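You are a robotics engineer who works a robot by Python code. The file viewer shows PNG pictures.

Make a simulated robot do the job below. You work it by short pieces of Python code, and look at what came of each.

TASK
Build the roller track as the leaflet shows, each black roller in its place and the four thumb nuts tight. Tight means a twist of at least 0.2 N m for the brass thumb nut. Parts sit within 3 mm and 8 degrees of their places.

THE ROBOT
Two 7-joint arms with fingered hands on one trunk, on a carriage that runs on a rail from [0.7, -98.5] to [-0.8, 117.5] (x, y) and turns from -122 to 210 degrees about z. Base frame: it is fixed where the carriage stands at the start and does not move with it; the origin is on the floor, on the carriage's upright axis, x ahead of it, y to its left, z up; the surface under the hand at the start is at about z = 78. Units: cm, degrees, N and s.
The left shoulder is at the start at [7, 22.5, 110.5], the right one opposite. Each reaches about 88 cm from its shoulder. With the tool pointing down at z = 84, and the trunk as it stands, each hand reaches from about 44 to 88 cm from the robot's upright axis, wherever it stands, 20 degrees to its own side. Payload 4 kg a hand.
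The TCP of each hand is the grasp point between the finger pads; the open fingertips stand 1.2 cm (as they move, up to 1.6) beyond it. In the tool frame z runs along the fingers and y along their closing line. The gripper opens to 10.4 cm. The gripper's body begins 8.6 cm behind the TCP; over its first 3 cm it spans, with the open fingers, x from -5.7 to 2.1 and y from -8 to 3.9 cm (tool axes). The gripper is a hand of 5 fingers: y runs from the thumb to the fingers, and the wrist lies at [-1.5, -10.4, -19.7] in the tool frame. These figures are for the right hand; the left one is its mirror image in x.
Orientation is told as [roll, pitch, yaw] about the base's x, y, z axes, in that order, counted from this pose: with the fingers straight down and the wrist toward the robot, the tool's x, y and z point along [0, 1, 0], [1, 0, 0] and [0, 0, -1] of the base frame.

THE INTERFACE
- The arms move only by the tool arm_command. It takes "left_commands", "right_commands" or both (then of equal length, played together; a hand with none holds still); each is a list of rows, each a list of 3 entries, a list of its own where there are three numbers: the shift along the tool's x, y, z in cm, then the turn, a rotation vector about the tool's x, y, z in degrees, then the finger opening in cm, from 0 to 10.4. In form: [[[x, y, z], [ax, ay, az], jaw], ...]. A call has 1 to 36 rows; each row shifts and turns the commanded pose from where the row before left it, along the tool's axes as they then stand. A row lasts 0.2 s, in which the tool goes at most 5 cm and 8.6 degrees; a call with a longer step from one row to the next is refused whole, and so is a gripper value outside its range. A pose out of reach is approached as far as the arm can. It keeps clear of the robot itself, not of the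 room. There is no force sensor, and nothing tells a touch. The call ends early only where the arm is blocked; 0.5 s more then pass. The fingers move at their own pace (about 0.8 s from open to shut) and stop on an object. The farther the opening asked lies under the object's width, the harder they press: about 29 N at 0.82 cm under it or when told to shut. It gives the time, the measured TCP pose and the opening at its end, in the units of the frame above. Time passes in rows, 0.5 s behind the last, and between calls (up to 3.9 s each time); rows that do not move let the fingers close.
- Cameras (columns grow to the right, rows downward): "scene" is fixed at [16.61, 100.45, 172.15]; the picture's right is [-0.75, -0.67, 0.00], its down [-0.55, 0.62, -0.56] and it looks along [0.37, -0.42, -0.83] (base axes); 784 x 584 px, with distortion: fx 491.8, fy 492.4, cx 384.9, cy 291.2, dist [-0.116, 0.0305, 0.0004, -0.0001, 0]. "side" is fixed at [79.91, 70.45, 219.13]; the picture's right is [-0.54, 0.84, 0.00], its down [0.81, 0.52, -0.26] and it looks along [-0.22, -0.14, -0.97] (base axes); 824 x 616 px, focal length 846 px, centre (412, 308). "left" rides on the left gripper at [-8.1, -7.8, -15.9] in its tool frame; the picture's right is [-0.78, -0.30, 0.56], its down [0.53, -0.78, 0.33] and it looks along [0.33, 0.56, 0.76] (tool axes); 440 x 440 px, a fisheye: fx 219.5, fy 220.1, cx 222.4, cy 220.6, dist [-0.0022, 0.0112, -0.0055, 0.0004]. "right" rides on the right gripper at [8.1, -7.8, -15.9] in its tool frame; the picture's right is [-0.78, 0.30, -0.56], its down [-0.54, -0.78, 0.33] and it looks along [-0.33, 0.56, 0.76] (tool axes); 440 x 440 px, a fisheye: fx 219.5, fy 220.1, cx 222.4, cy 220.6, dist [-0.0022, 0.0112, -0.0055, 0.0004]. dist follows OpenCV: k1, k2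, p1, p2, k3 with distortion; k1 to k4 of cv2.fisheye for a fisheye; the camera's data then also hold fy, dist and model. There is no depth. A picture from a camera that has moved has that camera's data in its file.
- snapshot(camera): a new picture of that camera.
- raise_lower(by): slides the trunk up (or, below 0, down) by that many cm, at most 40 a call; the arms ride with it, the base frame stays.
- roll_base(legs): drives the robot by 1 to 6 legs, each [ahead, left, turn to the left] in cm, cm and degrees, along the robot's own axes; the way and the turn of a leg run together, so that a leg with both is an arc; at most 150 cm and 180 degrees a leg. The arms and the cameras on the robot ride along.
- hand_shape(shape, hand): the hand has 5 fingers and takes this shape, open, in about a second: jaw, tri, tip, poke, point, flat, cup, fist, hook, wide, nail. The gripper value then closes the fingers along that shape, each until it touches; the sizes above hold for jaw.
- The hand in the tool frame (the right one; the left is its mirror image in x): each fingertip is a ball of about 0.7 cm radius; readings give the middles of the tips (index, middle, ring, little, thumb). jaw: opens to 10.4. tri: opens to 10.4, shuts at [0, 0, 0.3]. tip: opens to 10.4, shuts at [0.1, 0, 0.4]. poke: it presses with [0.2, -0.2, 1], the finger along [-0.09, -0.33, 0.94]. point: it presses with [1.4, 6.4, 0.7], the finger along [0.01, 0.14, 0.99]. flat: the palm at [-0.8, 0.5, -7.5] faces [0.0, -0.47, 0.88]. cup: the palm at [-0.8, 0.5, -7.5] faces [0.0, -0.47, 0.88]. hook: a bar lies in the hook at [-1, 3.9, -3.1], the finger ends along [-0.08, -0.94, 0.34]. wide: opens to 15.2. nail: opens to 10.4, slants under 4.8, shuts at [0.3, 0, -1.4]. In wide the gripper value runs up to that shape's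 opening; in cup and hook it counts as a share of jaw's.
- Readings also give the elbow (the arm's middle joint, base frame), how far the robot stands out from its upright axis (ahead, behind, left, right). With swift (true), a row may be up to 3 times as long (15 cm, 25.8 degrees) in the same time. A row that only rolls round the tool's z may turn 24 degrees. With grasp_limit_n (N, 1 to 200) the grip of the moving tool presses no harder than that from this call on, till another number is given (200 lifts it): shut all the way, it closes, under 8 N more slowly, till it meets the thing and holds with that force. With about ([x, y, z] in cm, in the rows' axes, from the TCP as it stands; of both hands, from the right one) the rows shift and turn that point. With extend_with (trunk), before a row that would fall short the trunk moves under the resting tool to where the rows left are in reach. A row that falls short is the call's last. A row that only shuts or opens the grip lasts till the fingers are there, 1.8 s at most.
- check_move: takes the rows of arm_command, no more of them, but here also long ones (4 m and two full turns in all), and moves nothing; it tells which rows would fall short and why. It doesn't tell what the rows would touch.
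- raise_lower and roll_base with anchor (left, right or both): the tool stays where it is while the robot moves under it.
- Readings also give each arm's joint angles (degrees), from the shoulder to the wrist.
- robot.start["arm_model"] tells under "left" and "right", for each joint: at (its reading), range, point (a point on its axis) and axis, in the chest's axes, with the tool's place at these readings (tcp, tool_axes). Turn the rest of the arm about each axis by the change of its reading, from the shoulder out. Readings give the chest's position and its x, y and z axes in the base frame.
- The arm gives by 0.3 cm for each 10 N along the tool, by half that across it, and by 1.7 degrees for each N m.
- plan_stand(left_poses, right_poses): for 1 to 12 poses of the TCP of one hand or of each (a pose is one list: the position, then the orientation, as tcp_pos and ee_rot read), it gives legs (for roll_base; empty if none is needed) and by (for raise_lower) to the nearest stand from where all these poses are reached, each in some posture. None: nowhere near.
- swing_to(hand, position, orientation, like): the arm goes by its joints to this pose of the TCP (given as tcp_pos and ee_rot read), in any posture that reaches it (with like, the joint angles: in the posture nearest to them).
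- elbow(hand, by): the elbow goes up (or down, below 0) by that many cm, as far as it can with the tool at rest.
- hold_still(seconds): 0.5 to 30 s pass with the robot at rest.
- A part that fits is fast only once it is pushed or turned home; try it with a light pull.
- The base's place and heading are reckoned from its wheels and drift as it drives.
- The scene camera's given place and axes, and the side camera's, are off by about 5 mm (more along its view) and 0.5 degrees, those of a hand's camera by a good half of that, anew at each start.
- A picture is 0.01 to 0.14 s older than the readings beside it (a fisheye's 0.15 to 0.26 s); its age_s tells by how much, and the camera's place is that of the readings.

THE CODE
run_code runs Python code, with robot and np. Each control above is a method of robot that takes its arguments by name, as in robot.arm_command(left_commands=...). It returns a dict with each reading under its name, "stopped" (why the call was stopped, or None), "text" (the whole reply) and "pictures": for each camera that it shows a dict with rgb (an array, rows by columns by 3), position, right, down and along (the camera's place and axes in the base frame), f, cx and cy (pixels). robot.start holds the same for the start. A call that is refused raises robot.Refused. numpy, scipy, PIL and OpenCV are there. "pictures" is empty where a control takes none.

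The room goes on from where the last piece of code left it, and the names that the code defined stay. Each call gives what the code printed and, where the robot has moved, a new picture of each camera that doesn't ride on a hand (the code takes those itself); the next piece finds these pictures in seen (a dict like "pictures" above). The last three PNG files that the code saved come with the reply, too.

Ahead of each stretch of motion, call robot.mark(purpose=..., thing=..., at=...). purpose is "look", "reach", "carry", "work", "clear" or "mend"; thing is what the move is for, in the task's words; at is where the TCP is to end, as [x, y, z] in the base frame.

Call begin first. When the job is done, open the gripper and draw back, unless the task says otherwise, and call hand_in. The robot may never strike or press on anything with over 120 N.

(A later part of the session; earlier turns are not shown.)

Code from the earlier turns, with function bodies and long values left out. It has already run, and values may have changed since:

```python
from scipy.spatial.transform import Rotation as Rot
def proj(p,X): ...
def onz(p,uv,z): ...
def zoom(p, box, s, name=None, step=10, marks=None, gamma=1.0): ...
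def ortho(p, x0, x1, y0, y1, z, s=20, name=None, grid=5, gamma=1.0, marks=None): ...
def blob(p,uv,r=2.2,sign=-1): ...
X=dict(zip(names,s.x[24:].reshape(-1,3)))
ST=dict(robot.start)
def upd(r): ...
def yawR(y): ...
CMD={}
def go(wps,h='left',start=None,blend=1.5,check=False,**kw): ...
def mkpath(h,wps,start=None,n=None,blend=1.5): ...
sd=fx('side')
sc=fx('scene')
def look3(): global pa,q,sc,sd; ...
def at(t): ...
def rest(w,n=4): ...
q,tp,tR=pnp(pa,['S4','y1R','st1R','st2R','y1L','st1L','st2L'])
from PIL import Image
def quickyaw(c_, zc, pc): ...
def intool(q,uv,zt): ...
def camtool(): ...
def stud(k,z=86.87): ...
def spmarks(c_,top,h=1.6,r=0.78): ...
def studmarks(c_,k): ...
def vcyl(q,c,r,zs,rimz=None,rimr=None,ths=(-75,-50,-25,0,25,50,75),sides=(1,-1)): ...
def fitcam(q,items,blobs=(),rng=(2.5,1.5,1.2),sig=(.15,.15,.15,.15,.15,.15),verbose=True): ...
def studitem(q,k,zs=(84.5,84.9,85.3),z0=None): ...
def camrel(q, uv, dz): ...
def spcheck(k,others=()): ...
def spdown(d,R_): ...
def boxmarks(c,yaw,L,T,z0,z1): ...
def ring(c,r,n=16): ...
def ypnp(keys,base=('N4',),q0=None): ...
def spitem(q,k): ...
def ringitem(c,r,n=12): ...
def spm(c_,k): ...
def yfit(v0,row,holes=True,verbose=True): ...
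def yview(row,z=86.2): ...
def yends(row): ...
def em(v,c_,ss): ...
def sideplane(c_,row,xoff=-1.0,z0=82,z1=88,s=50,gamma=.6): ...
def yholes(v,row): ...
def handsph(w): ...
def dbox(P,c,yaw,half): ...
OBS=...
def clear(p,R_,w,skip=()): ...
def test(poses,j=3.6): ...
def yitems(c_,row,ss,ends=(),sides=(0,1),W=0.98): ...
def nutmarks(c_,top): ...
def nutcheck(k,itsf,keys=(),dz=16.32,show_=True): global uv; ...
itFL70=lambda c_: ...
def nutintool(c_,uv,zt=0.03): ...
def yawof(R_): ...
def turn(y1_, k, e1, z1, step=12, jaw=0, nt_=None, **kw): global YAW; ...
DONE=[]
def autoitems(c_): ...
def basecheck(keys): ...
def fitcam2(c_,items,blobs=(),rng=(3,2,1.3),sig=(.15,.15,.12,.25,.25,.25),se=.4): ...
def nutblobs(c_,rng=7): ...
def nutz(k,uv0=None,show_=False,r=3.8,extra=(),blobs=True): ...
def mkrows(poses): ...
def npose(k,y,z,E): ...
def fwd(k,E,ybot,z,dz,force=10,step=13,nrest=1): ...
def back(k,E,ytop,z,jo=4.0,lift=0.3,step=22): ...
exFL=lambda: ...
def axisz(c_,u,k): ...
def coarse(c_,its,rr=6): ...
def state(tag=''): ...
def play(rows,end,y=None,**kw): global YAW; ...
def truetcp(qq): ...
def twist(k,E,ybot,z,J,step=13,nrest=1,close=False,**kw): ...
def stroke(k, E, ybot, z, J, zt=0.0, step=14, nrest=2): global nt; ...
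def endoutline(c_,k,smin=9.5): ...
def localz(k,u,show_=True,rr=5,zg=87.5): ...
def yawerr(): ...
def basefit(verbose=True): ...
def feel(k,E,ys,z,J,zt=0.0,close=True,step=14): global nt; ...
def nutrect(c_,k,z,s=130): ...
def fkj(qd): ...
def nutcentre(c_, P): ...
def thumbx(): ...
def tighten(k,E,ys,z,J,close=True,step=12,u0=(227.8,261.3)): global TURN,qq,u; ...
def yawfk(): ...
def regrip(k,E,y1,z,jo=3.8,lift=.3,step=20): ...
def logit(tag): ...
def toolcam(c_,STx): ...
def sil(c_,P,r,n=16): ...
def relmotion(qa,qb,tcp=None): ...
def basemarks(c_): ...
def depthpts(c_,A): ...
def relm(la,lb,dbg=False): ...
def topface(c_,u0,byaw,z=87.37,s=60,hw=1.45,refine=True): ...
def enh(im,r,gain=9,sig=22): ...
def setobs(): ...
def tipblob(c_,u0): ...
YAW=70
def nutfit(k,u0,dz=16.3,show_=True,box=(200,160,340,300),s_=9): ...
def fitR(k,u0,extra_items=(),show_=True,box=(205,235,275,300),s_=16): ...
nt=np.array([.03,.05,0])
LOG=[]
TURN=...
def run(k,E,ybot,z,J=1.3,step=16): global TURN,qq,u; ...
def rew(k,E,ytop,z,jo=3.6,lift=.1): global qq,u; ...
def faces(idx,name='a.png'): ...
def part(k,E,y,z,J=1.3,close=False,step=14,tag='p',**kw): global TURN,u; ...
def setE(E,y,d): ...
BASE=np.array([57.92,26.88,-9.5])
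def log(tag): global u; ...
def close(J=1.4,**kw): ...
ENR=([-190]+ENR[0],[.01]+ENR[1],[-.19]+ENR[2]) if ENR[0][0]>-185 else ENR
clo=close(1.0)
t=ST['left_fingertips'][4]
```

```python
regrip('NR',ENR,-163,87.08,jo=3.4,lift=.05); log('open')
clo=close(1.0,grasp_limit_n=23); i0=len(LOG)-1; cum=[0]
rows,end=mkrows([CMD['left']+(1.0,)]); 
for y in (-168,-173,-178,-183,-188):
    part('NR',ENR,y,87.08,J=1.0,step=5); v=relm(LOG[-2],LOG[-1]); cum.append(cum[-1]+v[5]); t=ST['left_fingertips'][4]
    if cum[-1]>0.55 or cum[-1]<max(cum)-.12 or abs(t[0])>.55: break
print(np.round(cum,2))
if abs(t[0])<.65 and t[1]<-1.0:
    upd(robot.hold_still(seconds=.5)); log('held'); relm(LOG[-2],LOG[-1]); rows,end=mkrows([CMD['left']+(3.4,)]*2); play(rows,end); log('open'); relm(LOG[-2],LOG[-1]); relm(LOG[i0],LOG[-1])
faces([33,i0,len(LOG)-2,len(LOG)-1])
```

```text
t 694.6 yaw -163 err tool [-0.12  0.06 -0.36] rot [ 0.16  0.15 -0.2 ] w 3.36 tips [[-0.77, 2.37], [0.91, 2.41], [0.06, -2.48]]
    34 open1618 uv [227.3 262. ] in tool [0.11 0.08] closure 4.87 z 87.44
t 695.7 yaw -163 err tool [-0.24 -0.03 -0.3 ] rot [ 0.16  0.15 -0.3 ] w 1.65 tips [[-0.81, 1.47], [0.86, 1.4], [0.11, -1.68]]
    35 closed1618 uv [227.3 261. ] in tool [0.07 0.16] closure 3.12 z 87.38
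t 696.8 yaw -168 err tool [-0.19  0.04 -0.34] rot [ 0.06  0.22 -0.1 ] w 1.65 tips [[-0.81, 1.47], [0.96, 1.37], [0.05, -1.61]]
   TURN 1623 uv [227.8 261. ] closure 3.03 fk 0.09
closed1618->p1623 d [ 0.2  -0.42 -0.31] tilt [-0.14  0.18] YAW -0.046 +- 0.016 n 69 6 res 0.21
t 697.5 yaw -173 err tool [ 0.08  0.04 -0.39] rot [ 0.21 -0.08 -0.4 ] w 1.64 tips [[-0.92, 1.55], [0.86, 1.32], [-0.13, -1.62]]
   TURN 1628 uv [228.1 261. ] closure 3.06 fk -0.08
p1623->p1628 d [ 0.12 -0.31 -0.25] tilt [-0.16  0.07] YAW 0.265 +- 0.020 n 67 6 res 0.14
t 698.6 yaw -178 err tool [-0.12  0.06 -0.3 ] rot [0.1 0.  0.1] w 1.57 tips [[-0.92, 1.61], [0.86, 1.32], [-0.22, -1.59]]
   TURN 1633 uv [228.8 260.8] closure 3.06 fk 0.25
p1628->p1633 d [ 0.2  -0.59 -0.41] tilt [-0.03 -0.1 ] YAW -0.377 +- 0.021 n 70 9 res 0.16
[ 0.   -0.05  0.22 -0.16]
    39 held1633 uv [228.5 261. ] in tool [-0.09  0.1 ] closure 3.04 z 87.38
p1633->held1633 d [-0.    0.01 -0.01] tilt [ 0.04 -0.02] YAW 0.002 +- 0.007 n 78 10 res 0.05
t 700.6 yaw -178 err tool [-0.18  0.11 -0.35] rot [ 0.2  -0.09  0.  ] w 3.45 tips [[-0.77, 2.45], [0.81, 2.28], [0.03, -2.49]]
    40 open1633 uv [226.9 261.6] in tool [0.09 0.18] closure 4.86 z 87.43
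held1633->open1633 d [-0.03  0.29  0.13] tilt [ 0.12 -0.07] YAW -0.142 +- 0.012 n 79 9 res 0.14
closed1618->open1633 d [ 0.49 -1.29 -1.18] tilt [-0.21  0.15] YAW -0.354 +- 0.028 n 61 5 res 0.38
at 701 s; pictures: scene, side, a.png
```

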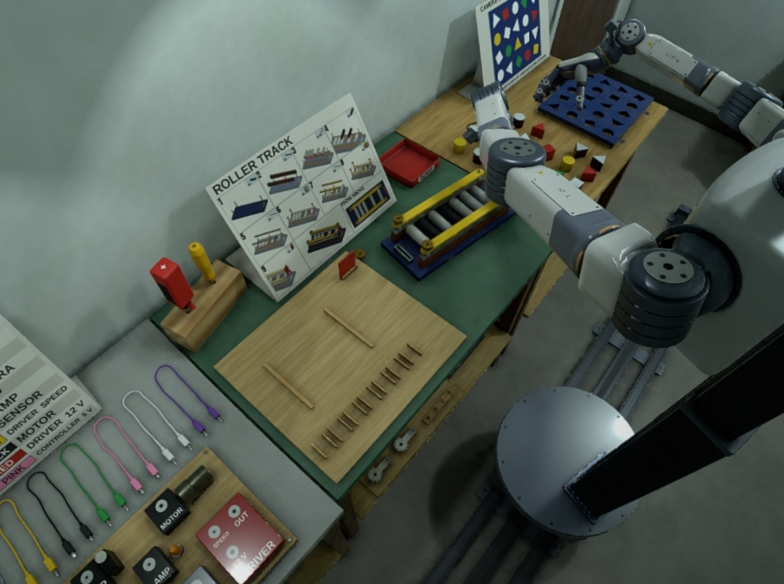

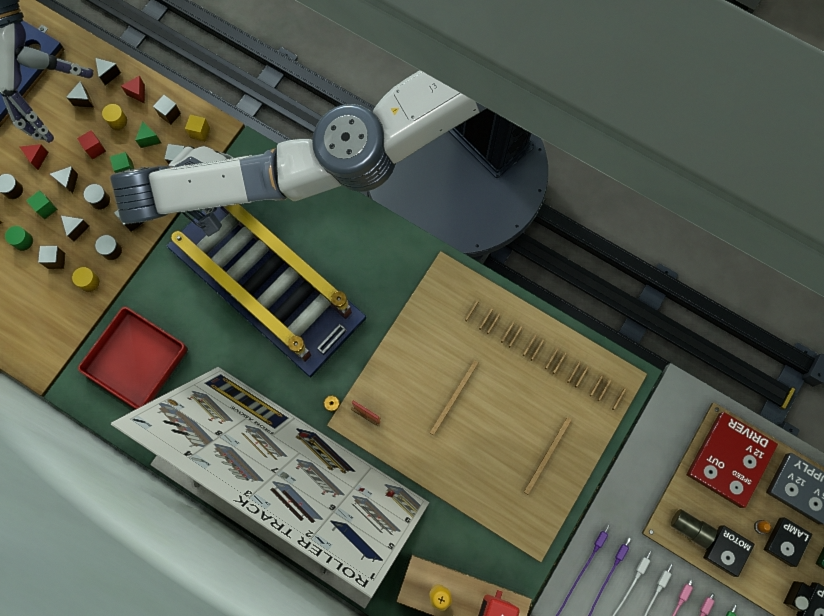

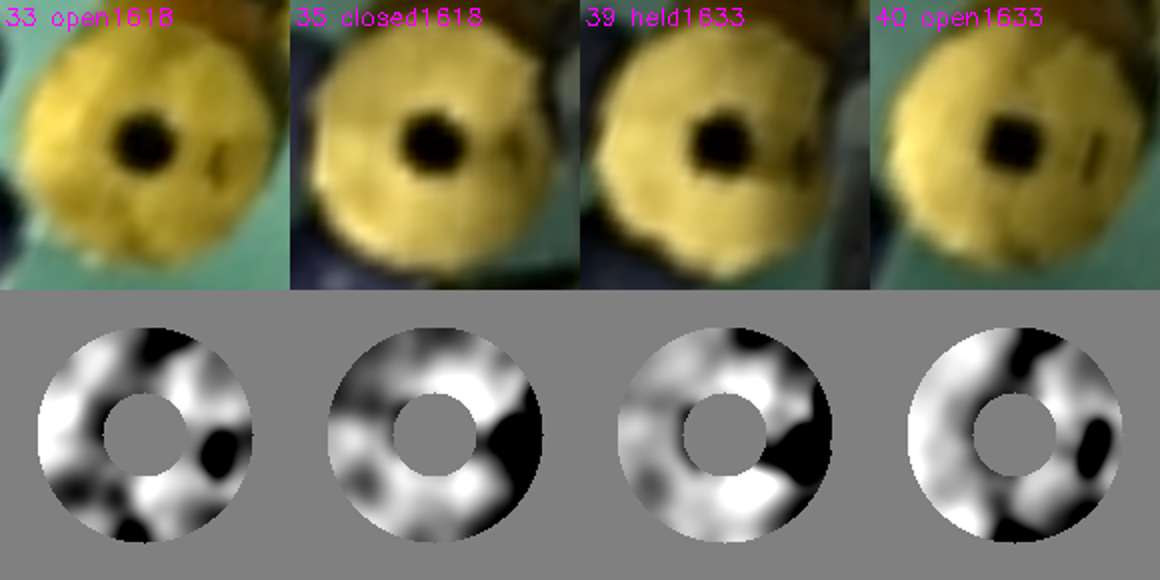

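```python
import inspect, types
DONE.append('NR') if 'NR' not in DONE else None
print(DONE, YAW, TURN, BASE, X)
fs=[k for k,v in globals().items() if isinstance(v,types.FunctionType)]
print(fs)
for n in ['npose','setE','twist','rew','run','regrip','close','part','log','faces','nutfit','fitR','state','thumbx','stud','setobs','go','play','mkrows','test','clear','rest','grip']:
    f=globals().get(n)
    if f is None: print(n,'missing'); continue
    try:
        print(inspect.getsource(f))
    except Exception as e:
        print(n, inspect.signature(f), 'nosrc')
```

```text
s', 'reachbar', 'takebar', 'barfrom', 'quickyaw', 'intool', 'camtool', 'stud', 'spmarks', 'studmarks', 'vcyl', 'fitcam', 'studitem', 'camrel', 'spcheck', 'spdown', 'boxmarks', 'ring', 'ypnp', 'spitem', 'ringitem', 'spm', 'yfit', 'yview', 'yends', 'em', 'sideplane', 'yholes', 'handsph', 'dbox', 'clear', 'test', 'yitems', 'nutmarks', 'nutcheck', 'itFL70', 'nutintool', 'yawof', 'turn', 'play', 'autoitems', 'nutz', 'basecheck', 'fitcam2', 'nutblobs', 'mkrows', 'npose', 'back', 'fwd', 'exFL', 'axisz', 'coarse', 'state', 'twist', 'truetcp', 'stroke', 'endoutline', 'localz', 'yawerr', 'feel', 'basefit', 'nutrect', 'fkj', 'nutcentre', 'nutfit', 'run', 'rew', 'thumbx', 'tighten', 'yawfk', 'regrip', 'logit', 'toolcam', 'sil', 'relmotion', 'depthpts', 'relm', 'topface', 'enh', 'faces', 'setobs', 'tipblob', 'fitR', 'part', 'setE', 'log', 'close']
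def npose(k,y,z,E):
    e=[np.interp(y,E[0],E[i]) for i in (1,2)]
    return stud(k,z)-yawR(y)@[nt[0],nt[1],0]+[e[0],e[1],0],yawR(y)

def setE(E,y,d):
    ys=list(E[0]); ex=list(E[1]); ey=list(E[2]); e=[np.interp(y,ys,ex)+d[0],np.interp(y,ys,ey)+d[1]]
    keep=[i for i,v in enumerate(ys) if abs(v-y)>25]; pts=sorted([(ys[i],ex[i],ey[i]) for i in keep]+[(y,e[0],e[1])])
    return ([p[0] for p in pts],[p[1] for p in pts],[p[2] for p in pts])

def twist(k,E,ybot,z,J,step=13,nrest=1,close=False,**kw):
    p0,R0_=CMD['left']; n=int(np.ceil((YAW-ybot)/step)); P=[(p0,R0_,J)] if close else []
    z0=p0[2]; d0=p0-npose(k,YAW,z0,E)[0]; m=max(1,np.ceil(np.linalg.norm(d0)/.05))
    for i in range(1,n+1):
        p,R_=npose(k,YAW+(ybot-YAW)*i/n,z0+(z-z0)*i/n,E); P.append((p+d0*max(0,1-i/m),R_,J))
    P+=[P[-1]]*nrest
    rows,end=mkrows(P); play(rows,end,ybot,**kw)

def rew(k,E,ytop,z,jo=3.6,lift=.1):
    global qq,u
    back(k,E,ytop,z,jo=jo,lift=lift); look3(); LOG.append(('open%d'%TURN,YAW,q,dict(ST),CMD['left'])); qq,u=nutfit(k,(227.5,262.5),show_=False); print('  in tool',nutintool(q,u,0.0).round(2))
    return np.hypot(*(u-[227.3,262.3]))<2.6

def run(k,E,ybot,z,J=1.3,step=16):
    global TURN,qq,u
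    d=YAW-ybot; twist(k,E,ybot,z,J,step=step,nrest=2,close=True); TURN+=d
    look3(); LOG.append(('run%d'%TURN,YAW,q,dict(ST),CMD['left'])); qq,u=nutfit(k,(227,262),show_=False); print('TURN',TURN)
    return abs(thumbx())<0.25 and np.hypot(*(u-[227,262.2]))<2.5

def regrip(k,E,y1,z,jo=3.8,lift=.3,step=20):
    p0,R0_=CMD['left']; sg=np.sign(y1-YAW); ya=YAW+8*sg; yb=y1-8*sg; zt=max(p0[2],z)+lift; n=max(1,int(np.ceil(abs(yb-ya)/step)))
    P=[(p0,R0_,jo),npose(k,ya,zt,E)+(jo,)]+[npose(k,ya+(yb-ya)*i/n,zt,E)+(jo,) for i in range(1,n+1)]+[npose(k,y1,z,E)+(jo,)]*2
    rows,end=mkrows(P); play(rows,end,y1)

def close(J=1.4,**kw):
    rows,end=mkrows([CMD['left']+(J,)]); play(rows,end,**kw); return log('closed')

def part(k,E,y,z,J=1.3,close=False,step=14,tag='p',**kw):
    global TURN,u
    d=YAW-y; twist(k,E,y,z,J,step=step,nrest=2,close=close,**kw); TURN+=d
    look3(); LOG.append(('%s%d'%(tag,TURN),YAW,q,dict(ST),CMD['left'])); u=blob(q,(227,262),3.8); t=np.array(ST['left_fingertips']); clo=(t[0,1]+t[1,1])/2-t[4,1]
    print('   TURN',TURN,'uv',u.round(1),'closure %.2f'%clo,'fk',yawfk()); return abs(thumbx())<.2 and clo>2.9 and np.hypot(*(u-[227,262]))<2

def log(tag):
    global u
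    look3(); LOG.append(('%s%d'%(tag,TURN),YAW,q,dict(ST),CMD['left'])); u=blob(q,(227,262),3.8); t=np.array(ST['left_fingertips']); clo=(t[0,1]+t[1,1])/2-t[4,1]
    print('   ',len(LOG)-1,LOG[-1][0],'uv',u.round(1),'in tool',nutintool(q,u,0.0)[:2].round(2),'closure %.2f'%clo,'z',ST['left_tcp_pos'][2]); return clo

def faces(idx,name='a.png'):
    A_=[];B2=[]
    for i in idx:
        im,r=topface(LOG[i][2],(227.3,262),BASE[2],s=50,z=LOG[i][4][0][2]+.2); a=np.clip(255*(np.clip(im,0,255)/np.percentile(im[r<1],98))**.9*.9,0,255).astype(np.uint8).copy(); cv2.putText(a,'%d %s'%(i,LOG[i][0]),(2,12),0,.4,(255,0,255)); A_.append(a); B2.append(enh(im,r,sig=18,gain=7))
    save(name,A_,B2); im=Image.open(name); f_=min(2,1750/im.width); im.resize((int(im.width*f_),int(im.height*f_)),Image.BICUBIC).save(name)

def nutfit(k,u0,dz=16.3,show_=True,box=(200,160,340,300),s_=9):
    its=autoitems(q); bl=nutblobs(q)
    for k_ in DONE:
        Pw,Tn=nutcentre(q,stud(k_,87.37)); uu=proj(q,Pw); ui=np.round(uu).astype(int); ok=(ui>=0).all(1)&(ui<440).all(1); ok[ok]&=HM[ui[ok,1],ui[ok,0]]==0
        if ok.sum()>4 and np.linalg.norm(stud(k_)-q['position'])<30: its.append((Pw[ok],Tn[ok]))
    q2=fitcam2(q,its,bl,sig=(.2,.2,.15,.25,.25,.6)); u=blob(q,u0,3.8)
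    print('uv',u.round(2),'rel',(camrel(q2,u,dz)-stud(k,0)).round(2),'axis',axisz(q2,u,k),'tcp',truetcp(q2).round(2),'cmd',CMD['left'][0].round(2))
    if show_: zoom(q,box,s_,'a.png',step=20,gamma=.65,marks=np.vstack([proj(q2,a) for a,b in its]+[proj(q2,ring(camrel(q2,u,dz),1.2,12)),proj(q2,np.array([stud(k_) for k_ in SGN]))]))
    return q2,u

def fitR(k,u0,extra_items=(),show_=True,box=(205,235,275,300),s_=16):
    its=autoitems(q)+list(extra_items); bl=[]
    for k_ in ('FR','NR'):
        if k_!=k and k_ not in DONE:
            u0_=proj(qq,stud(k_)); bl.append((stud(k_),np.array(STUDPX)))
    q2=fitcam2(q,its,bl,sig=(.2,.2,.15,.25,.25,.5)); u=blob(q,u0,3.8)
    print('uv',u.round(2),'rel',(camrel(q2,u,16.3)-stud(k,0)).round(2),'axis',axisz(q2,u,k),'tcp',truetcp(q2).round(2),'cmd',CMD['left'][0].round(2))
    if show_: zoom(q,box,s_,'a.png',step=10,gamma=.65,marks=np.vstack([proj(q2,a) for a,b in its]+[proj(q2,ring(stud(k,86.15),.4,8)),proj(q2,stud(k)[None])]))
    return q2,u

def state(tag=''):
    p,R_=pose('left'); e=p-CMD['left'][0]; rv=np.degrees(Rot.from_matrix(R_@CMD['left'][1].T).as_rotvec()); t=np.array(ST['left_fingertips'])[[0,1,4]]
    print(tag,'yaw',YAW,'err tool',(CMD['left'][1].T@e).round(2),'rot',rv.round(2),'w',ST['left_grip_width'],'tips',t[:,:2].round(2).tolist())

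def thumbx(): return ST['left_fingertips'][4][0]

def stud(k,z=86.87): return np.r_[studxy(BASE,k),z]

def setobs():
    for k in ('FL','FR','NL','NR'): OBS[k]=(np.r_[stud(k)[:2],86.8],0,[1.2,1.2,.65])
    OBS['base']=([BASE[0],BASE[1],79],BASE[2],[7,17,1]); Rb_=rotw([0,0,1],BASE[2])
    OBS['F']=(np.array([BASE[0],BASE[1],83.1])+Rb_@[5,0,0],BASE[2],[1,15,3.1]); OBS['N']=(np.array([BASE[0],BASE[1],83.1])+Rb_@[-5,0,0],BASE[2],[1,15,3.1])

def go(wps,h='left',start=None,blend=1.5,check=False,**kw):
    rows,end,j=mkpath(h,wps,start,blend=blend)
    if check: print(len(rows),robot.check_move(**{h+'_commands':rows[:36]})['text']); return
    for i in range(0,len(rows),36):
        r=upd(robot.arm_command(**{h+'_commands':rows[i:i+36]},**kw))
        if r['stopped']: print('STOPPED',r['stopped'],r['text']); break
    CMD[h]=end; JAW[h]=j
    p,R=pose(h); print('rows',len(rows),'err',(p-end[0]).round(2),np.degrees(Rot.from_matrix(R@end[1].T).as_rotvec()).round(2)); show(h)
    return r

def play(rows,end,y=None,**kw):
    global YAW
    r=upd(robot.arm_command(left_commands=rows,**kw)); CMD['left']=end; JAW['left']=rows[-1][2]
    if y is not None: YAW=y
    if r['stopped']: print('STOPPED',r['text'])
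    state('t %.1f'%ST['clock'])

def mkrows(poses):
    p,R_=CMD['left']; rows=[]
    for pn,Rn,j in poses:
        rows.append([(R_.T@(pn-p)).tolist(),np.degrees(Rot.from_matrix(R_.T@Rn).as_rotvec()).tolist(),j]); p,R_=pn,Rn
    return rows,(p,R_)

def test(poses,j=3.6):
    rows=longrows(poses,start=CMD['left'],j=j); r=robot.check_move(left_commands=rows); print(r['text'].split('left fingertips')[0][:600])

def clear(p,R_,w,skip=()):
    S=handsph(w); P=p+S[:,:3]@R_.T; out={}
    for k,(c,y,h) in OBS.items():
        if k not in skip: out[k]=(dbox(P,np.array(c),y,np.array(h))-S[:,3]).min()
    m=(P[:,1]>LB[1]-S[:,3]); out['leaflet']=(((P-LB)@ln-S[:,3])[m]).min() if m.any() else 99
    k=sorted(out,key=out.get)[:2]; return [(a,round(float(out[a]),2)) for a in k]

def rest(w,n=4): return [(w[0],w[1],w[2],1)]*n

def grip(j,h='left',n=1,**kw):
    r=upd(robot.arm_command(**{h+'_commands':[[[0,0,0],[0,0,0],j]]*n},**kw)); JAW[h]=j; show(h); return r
at 701 s; pictures: none, as the robot has not moved
```

```python
look3()
Image.fromarray(sd['rgb']).save('a.png'); Image.fromarray(sc['rgb']).save('b.png'); Image.fromarray(q['rgb']).resize((880,880)).save('c.png')
print(ST['left_tcp_pos'],ST['left_ee_rot'] if 'left_ee_rot' in ST else '', list(ST.keys()))
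print({k:(np.round(v[0],2).tolist(),v[1],v[2]) for k,v in OBS.items()})
```

```text
[50.7, 14.37, 87.43] [-0.2, 0.1, -178.0] ['stopped', 'text', 'clock', 'left_tcp_pos', 'left_ee_rot', 'left_grip_width', 'left_shape', 'left_fingertips', 'left_joint angles', 'left_elbow', 'right_tcp_pos', 'right_ee_rot', 'right_grip_width', 'right_shape', 'right_fingertips', 'right_joint angles', 'right_elbow', 'trunk travel left (down, up)', 'robot x, y, heading', 'stands out', 'chest position', 'chest axes', 'pictures', 'arm_model', "left joints allow a turn about the tool's z of", "right joints allow a turn about the tool's z of"]
{'stop': ([67.7, 54.05, 81.8], 0, [0.25, 2.5, 3.25]), 'tray': ([55.0, 69.9, 78.2], 0, [17.7, 20.4, 0.35]), 'base': ([57.92, 26.88, 79.0], np.float64(-9.496786705656476), [7, 17, 1]), 'F': ([62.86, 26.05, 83.1], np.float64(-9.496786705656476), [1, 15, 3.1]), 'N': ([52.99, 27.7, 83.1], np.float64(-9.496786705656476), [1, 15, 3.1]), 'FL': ([65.08, 39.37, 86.8], 0, [1.2, 1.2, 0.65]), 'FR': ([60.63, 12.74, 86.8], 0, [1.2, 1.2, 0.65]), 'NL': ([55.22, 41.02, 86.8], 0, [1.2, 1.2, 0.65]), 'NR': ([50.77, 14.39, 86.8], 0, [1.2, 1.2, 0.65])}
at 701 s; pictures: a.png, b.png, c.png
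```

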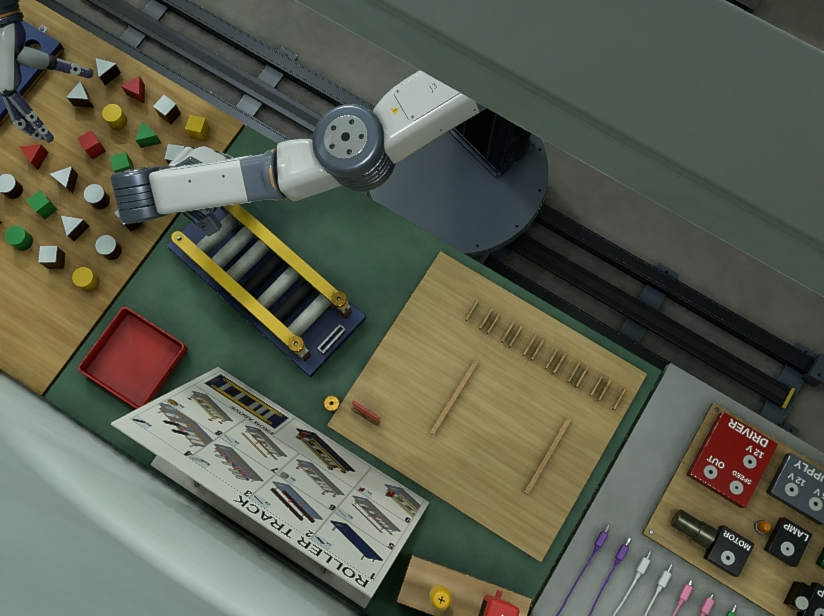

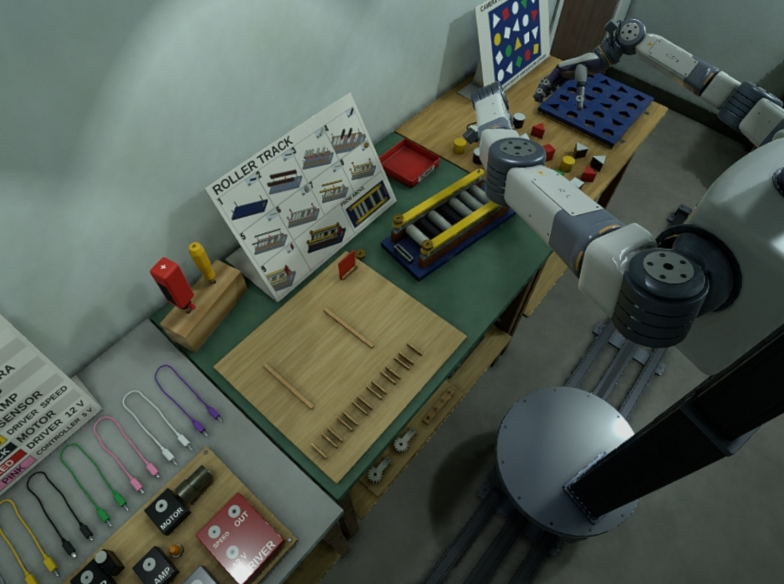

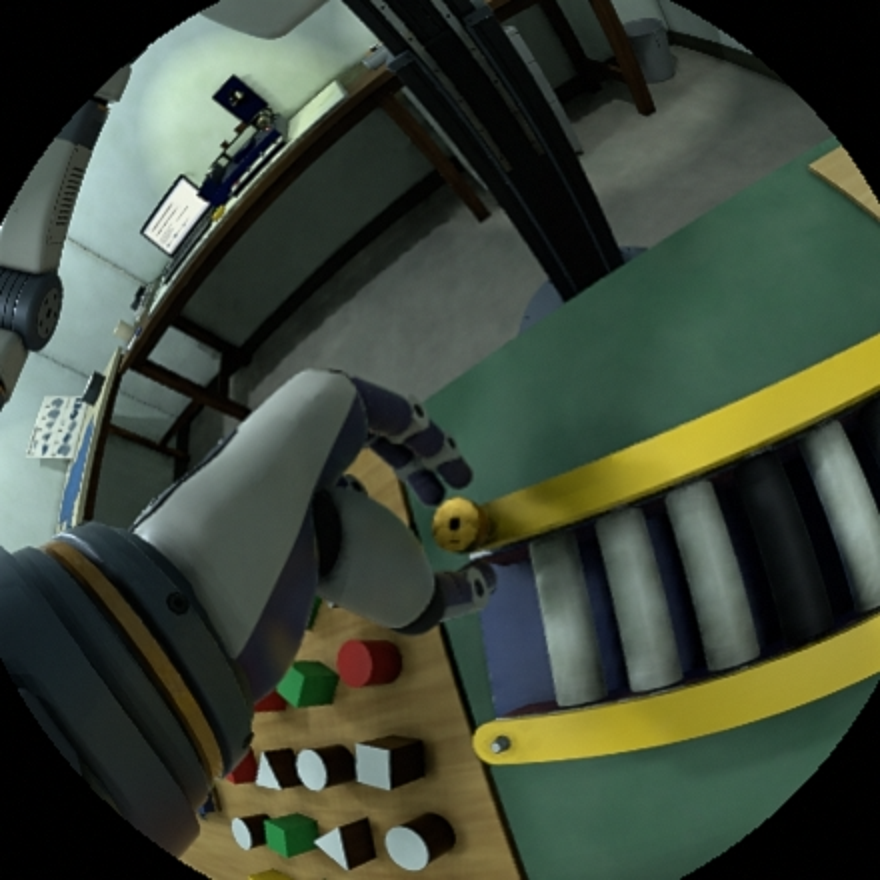

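```python
N4=X['N4']; u4=blob(sd,proj(sd,N4),2.2); print(u4,proj(sd,N4),onz(sd,u4,79.22))
ortho(sd,62,76,40,60,78.55,s=50,name='a.png',grid=1,gamma=.8,marks=[N4,(67.7,51.6),(67.7,56.5),(72.7,49.5),(64,49.5)])
for y in (5,0,-5,-8,-11,-14,-18,-25):
    print(y,[clear(np.r_[N4[:2],z],yawR(y),w) for z,w in ((85,3.6),(82,3.6),(79.3,3.6),(79.3,2.2))])
p0=CMD['left'][0]
test([(p0+[0,0,3.5],yawR(-178)),(np.array([57,26,91]),yawR(-120)),(np.array([64,38,91]),yawR(-60)),(np.r_[N4[:2],89],yawR(-11)),(np.r_[N4[:2],79.0],yawR(-11))])
```

```text
[331.14 402.67] [331.21 402.8 ] [69.25 48.26 79.22]
5 [[('stop', 2.83), ('leaflet', 3.77)], [('stop', 1.5), ('leaflet', 2.26)], [('tray', -0.37), ('stop', -0.26)], [('tray', -0.34), ('stop', -0.26)]]
0 [[('stop', 2.61), ('leaflet', 3.69)], [('stop', 1.69), ('leaflet', 2.18)], [('tray', -0.24), ('stop', -0.07)], [('tray', -0.24), ('stop', -0.07)]]
-5 [[('stop', 2.39), ('leaflet', 3.64)], [('stop', 1.89), ('leaflet', 2.13)], [('tray', -0.06), ('stop', 0.2)], [('tray', -0.12), ('stop', 0.2)]]
-8 [[('stop', 2.26), ('leaflet', 3.62)], [('stop', 2.01), ('leaflet', 2.11)], [('tray', 0.06), ('stop', 0.38)], [('tray', -0.03), ('stop', 0.38)]]
-11 [[('stop', 2.12), ('leaflet', 3.62)], [('stop', 2.08), ('leaflet', 2.1)], [('tray', 0.1), ('stop', 0.55)], [('tray', 0.06), ('stop', 0.55)]]
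-14 [[('stop', 1.98), ('leaflet', 3.62)], [('stop', 1.91), ('leaflet', 2.1)], [('tray', -0.01), ('stop', 0.66)], [('tray', 0.13), ('stop', 0.66)]]
-18 [[('stop', 1.8), ('leaflet', 3.64)], [('stop', 1.68), ('leaflet', 2.12)], [('tray', -0.14), ('stop', 0.65)], [('tray', 0.03), ('stop', 0.65)]]
-25 [[('stop', 1.49), ('leaflet', 3.71)], [('stop', 1.28), ('leaflet', 2.19)], [('tray', -0.28), ('stop', 0.28)], [('tray', -0.14), ('stop', 0.28)]]
every row is in reach
at 701 s; pictures: scene, side, a.png
```

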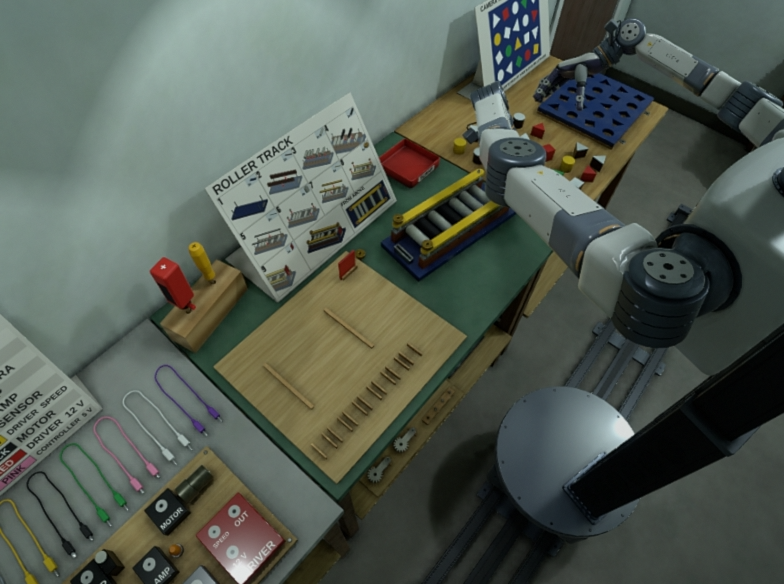

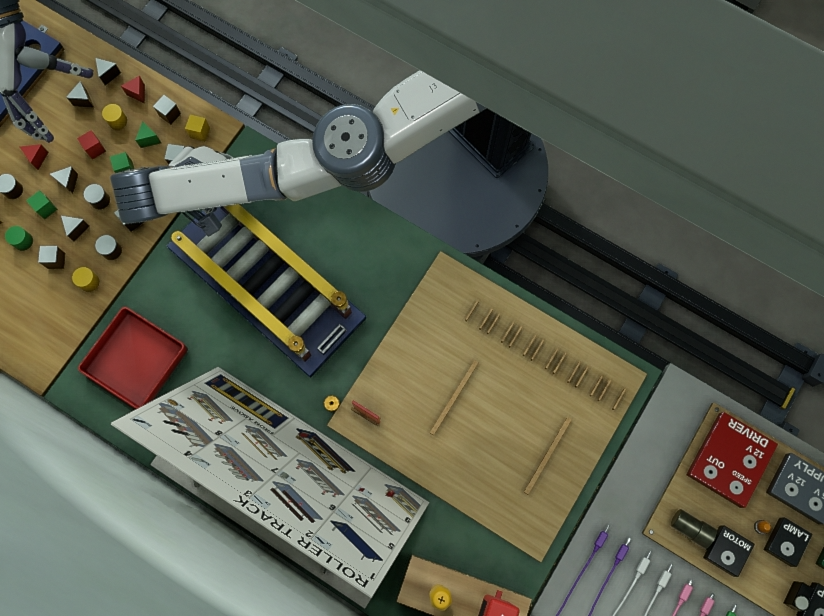

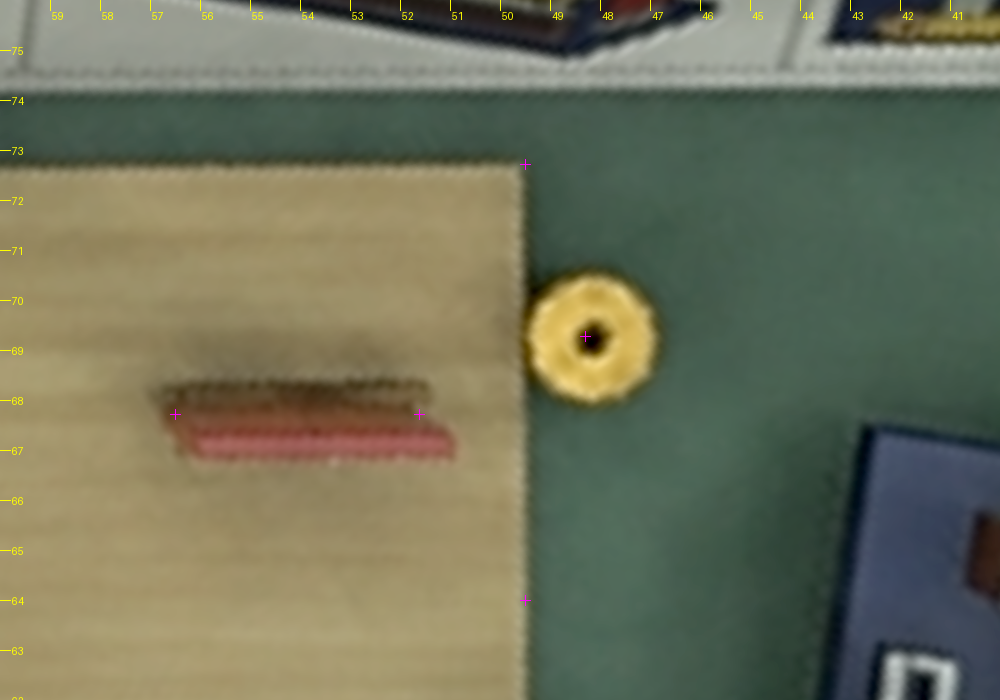

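```python
p0=CMD['left'][0]; yP=-12
tp=np.r_[N4[:2],0]-yawR(yP)@[nt[0],nt[1],0]
robot.mark(purpose='reach',thing='brass thumb nut',at=[tp[0],tp[1],79.05])
W=[(p0+[0,0,1.2],-178,3.4,.6),(p0+[0,0,3.6],-178,3.4,1.2),(np.array([57,26,91.5]),-120,3.5,3),(np.array([65,40,91.3]),-55,3.5,3),(tp+[0,0,89],yP,3.5,2.5),(tp+[0,0,81.42],yP,3.5,1.8)]
W+=rest(W[-1],6)
rows,end,j=mkpath('left',W,CMD['left'])
p,R_=CMD['left']; mn=[]
for r_ in rows:
    p=p+R_@r_[0]; R_=R_@Rot.from_rotvec(np.radians(r_[1])).as_matrix(); mn.append(clear(p+[0,0,.3],R_,3.5)[0])
print(len(rows),mn)
```

```text
33 [('NR', 0.41), ('NR', 0.44), ('NR', 0.81), ('NR', 1.71), ('NR', 2.41), ('NR', 2.51), ('NR', 2.65), ('NR', 3.17), ('NR', 4.09), ('N', 4.2), ('N', 4.34), ('N', 4.58), ('N', 4.89), ('F', 5.25), ('F', 4.78), ('F', 4.47), ('FL', 4.3), ('FL', 3.66), ('FL', 3.39), ('FL', 3.12), ('FL', 2.83), ('FL', 2.55), ('FL', 2.72), ('FL', 3.78), ('FL', 5.35), ('stop', 4.3), ('stop', 3.05), ('stop', 2.2), ('stop', 2.1), ('stop', 2.05), ('stop', 1.89), ('stop', 1.86), ('stop', 1.86)]
at 701 s; pictures: none, as the robot has not moved
```

```python
go(W,start=CMD['left']); YAW=yP
look3(); u=blob(q,(241.5,267.3),3.4); print(u, nutintool(q,u,2.2).round(2), onz(q,u,79.22).round(2))
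zoom(q,(170,190,330,330),7,'a.png',step=20,gamma=.7,marks=[u,(241.5,267.3)])
```

```text
rows 33 err [0.1  0.1  0.52] [-0.12 -0.08 -0.3 ]
t 707.4 stopped None pos [69.31, 48.36, 81.94] rot [-0.1, -0.1, -12.3] w 3.54 q [77.9, 52.4, -108.4, 84.9, 46.6, -36.9, 63.6] elbow [39.91, 72.45, 117.01] chest [-0.17, 33.11, 122.15]
  tips [[-0.77, 2.45, 0.37], [0.81, 2.28, 0.41], [2.45, -0.79, -5.62], [3.63, -0.86, -6.21], [-0.01, -2.56, 0.3]]
[242.87 267.97] [-0.23 -0.33  2.2 ] [69.1  48.28 79.22]
at 707 s; pictures: scene, side, a.png
```

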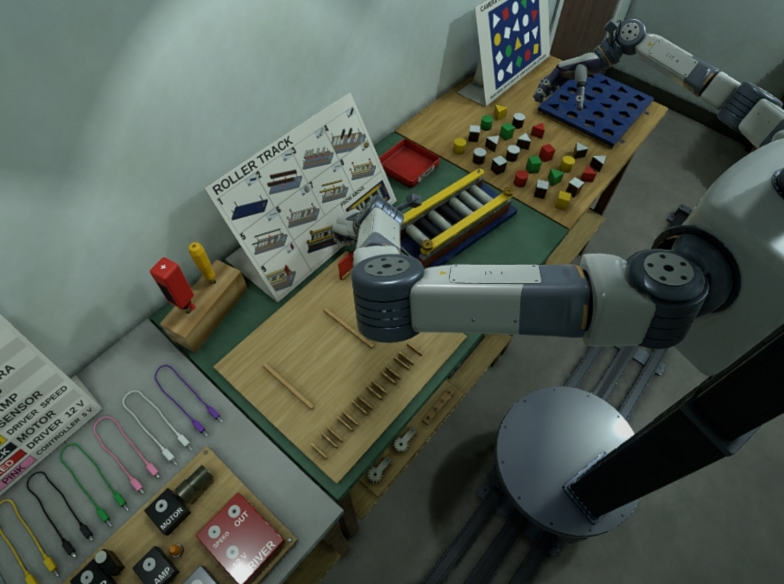

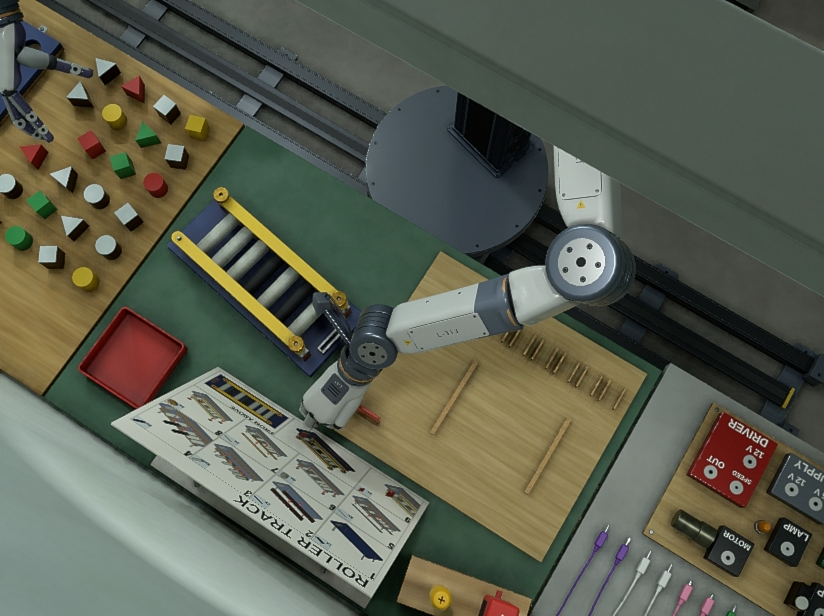

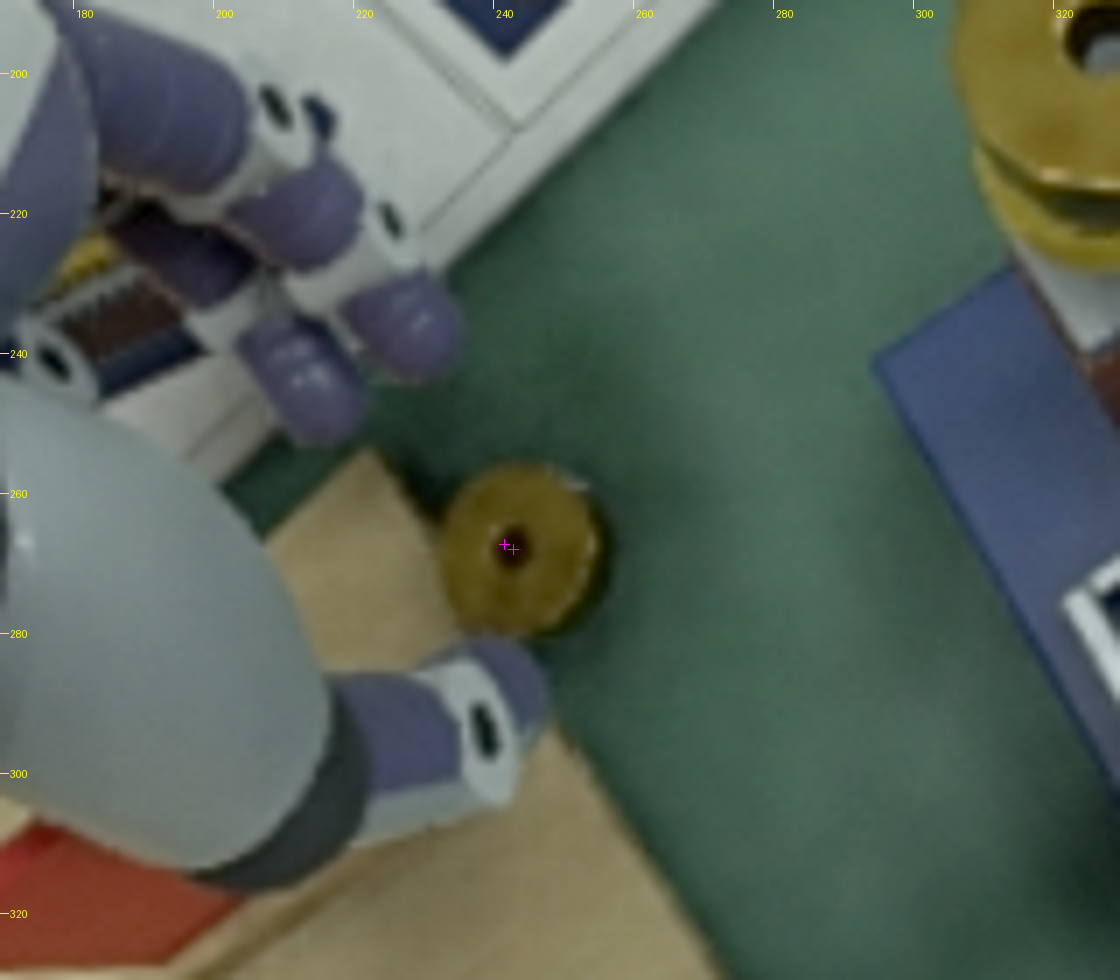

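```python
for zt in (2.3,2.5,2.7): print(zt,nutintool(q,u,zt).round(2),nutintool(q,np.array([241.5,267.3]),zt).round(2))
print(nutintool(q,np.array([227.,262.]),0.0))
its=autoitems(q); q2=fitcam2(q,its,[(N4,u)],sig=(.2,.2,.2,.25,.25,.5)); print(truetcp(q2),CMD['left'][0])
zoom(q,(0,0,440,440),3,'a.png',step=40,gamma=.7,marks=np.vstack([proj(q2,a) for a,b in its]+[proj(q2,np.array([[72.7,49.5,78.55],[67,49.5,78.55],[64,49.5,78.55],stud('FL',87.37),stud('NL',87.37)]))]))
QFLnear=q
```

```text
2.3 [-0.18 -0.29  2.3 ] [-0.07 -0.16  2.3 ]
2.5 [-0.1  -0.21  2.5 ] [ 0.01 -0.08  2.5 ]
2.7 [-0.02 -0.13  2.7 ] [0.1  0.01 2.7 ]
[0.08 0.04 0.  ]
cam [ 0.21  0.01 -0.07  0.1   0.12  0.07] [(4, 0.09), (6, 0.1)] [[0.0, 0.1]]
[69.47 48.31 81.78] [69.21 48.26 81.42]
at 707 s; pictures: a.png
```

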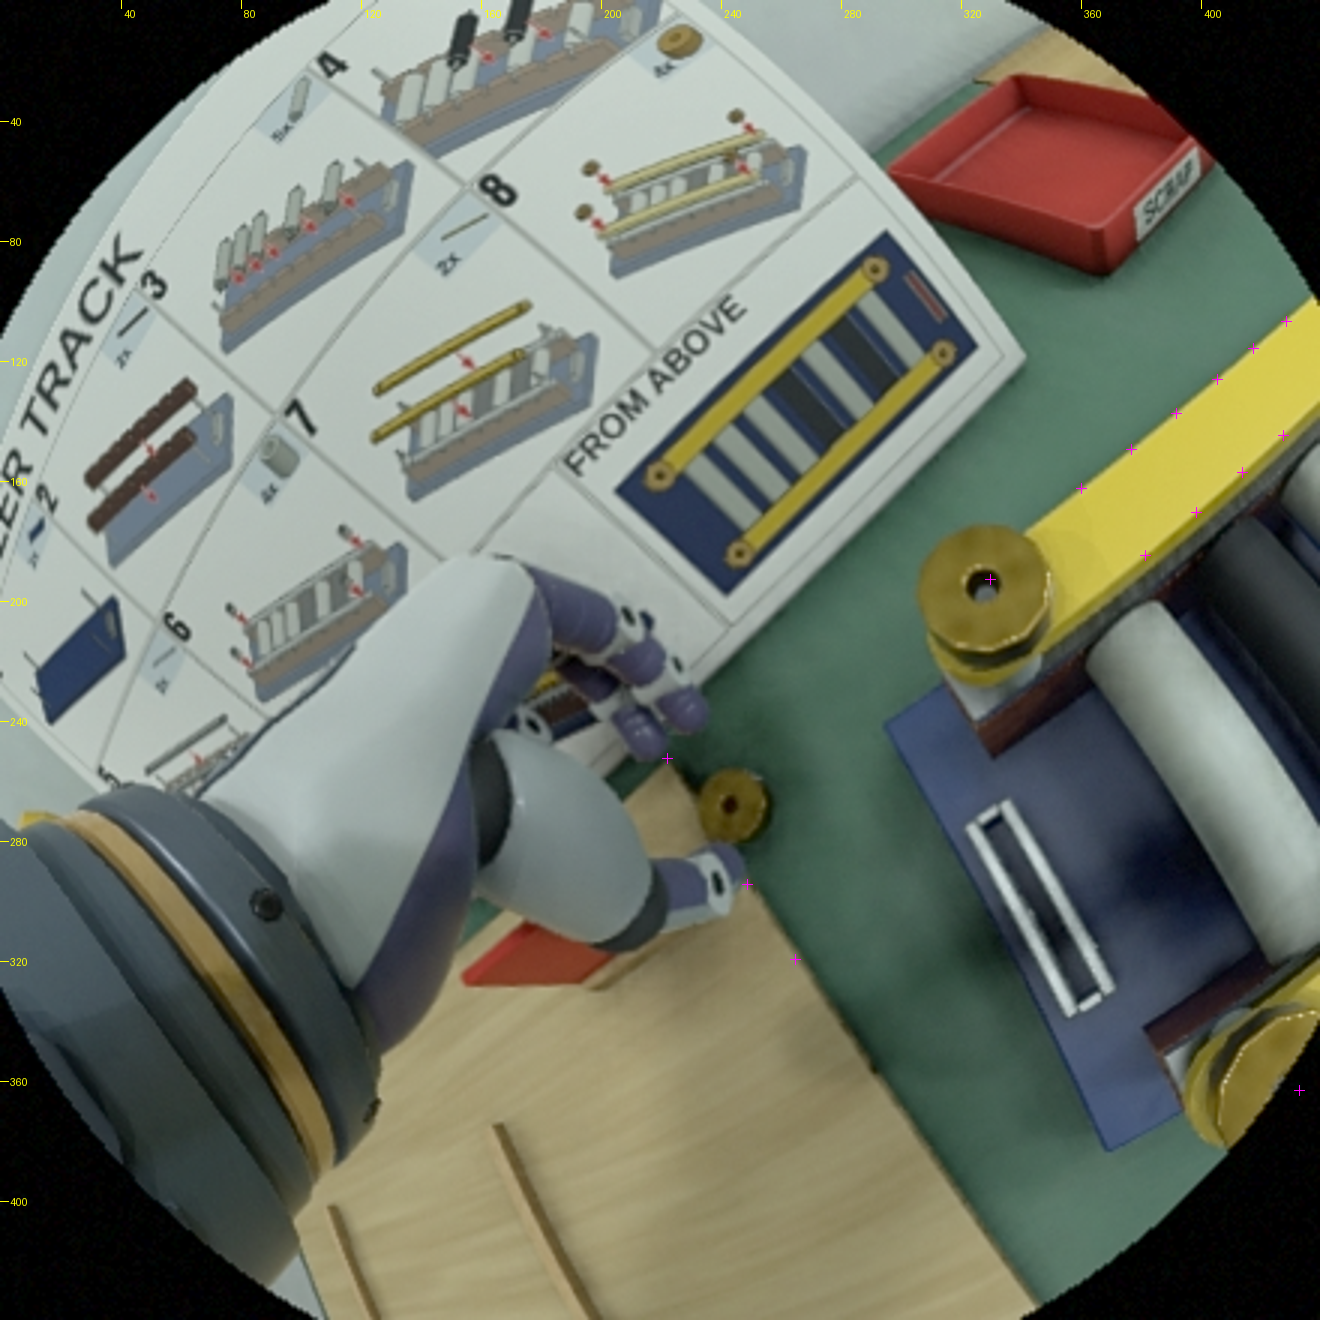

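```python
pk=CMD['left'][0]+yawR(yP)@[-.12,-.2,0]; pk[2]=79.03
W=[(pk+[0,0,1.3],yP,3.5,.7),(pk,yP,3.5,.55)]; W+=rest(W[-1],4)
go(W,start=CMD['left'],blend=1.0)
look3(); u=blob(q,(227,262),3.8); print(u, nutintool(q,u,0.1).round(2))
zoom(q,(170,190,300,320),8,'a.png',step=20,gamma=.7,marks=[u,(227,262)])
```

```text
rows 7 err [0.12 0.02 0.34] [-0.02 -0.1  -0.3 ]
t 708.9 stopped None pos [69.11, 48.21, 79.37] rot [0.0, -0.1, -12.3] w 3.54 q [74.9, 50.7, -108.8, 82.3, 43.3, -34.6, 66.6] elbow [40.26, 71.39, 115.91] chest [-0.31, 33.07, 122.52]
  tips [[-0.77, 2.45, 0.37], [0.81, 2.28, 0.41], [2.45, -0.79, -5.62], [3.63, -0.86, -6.21], [-0.01, -2.56, 0.3]]
[227.15 262.29] [0.09 0.07 0.1 ]
at 709 s; pictures: scene, side, a.png
```

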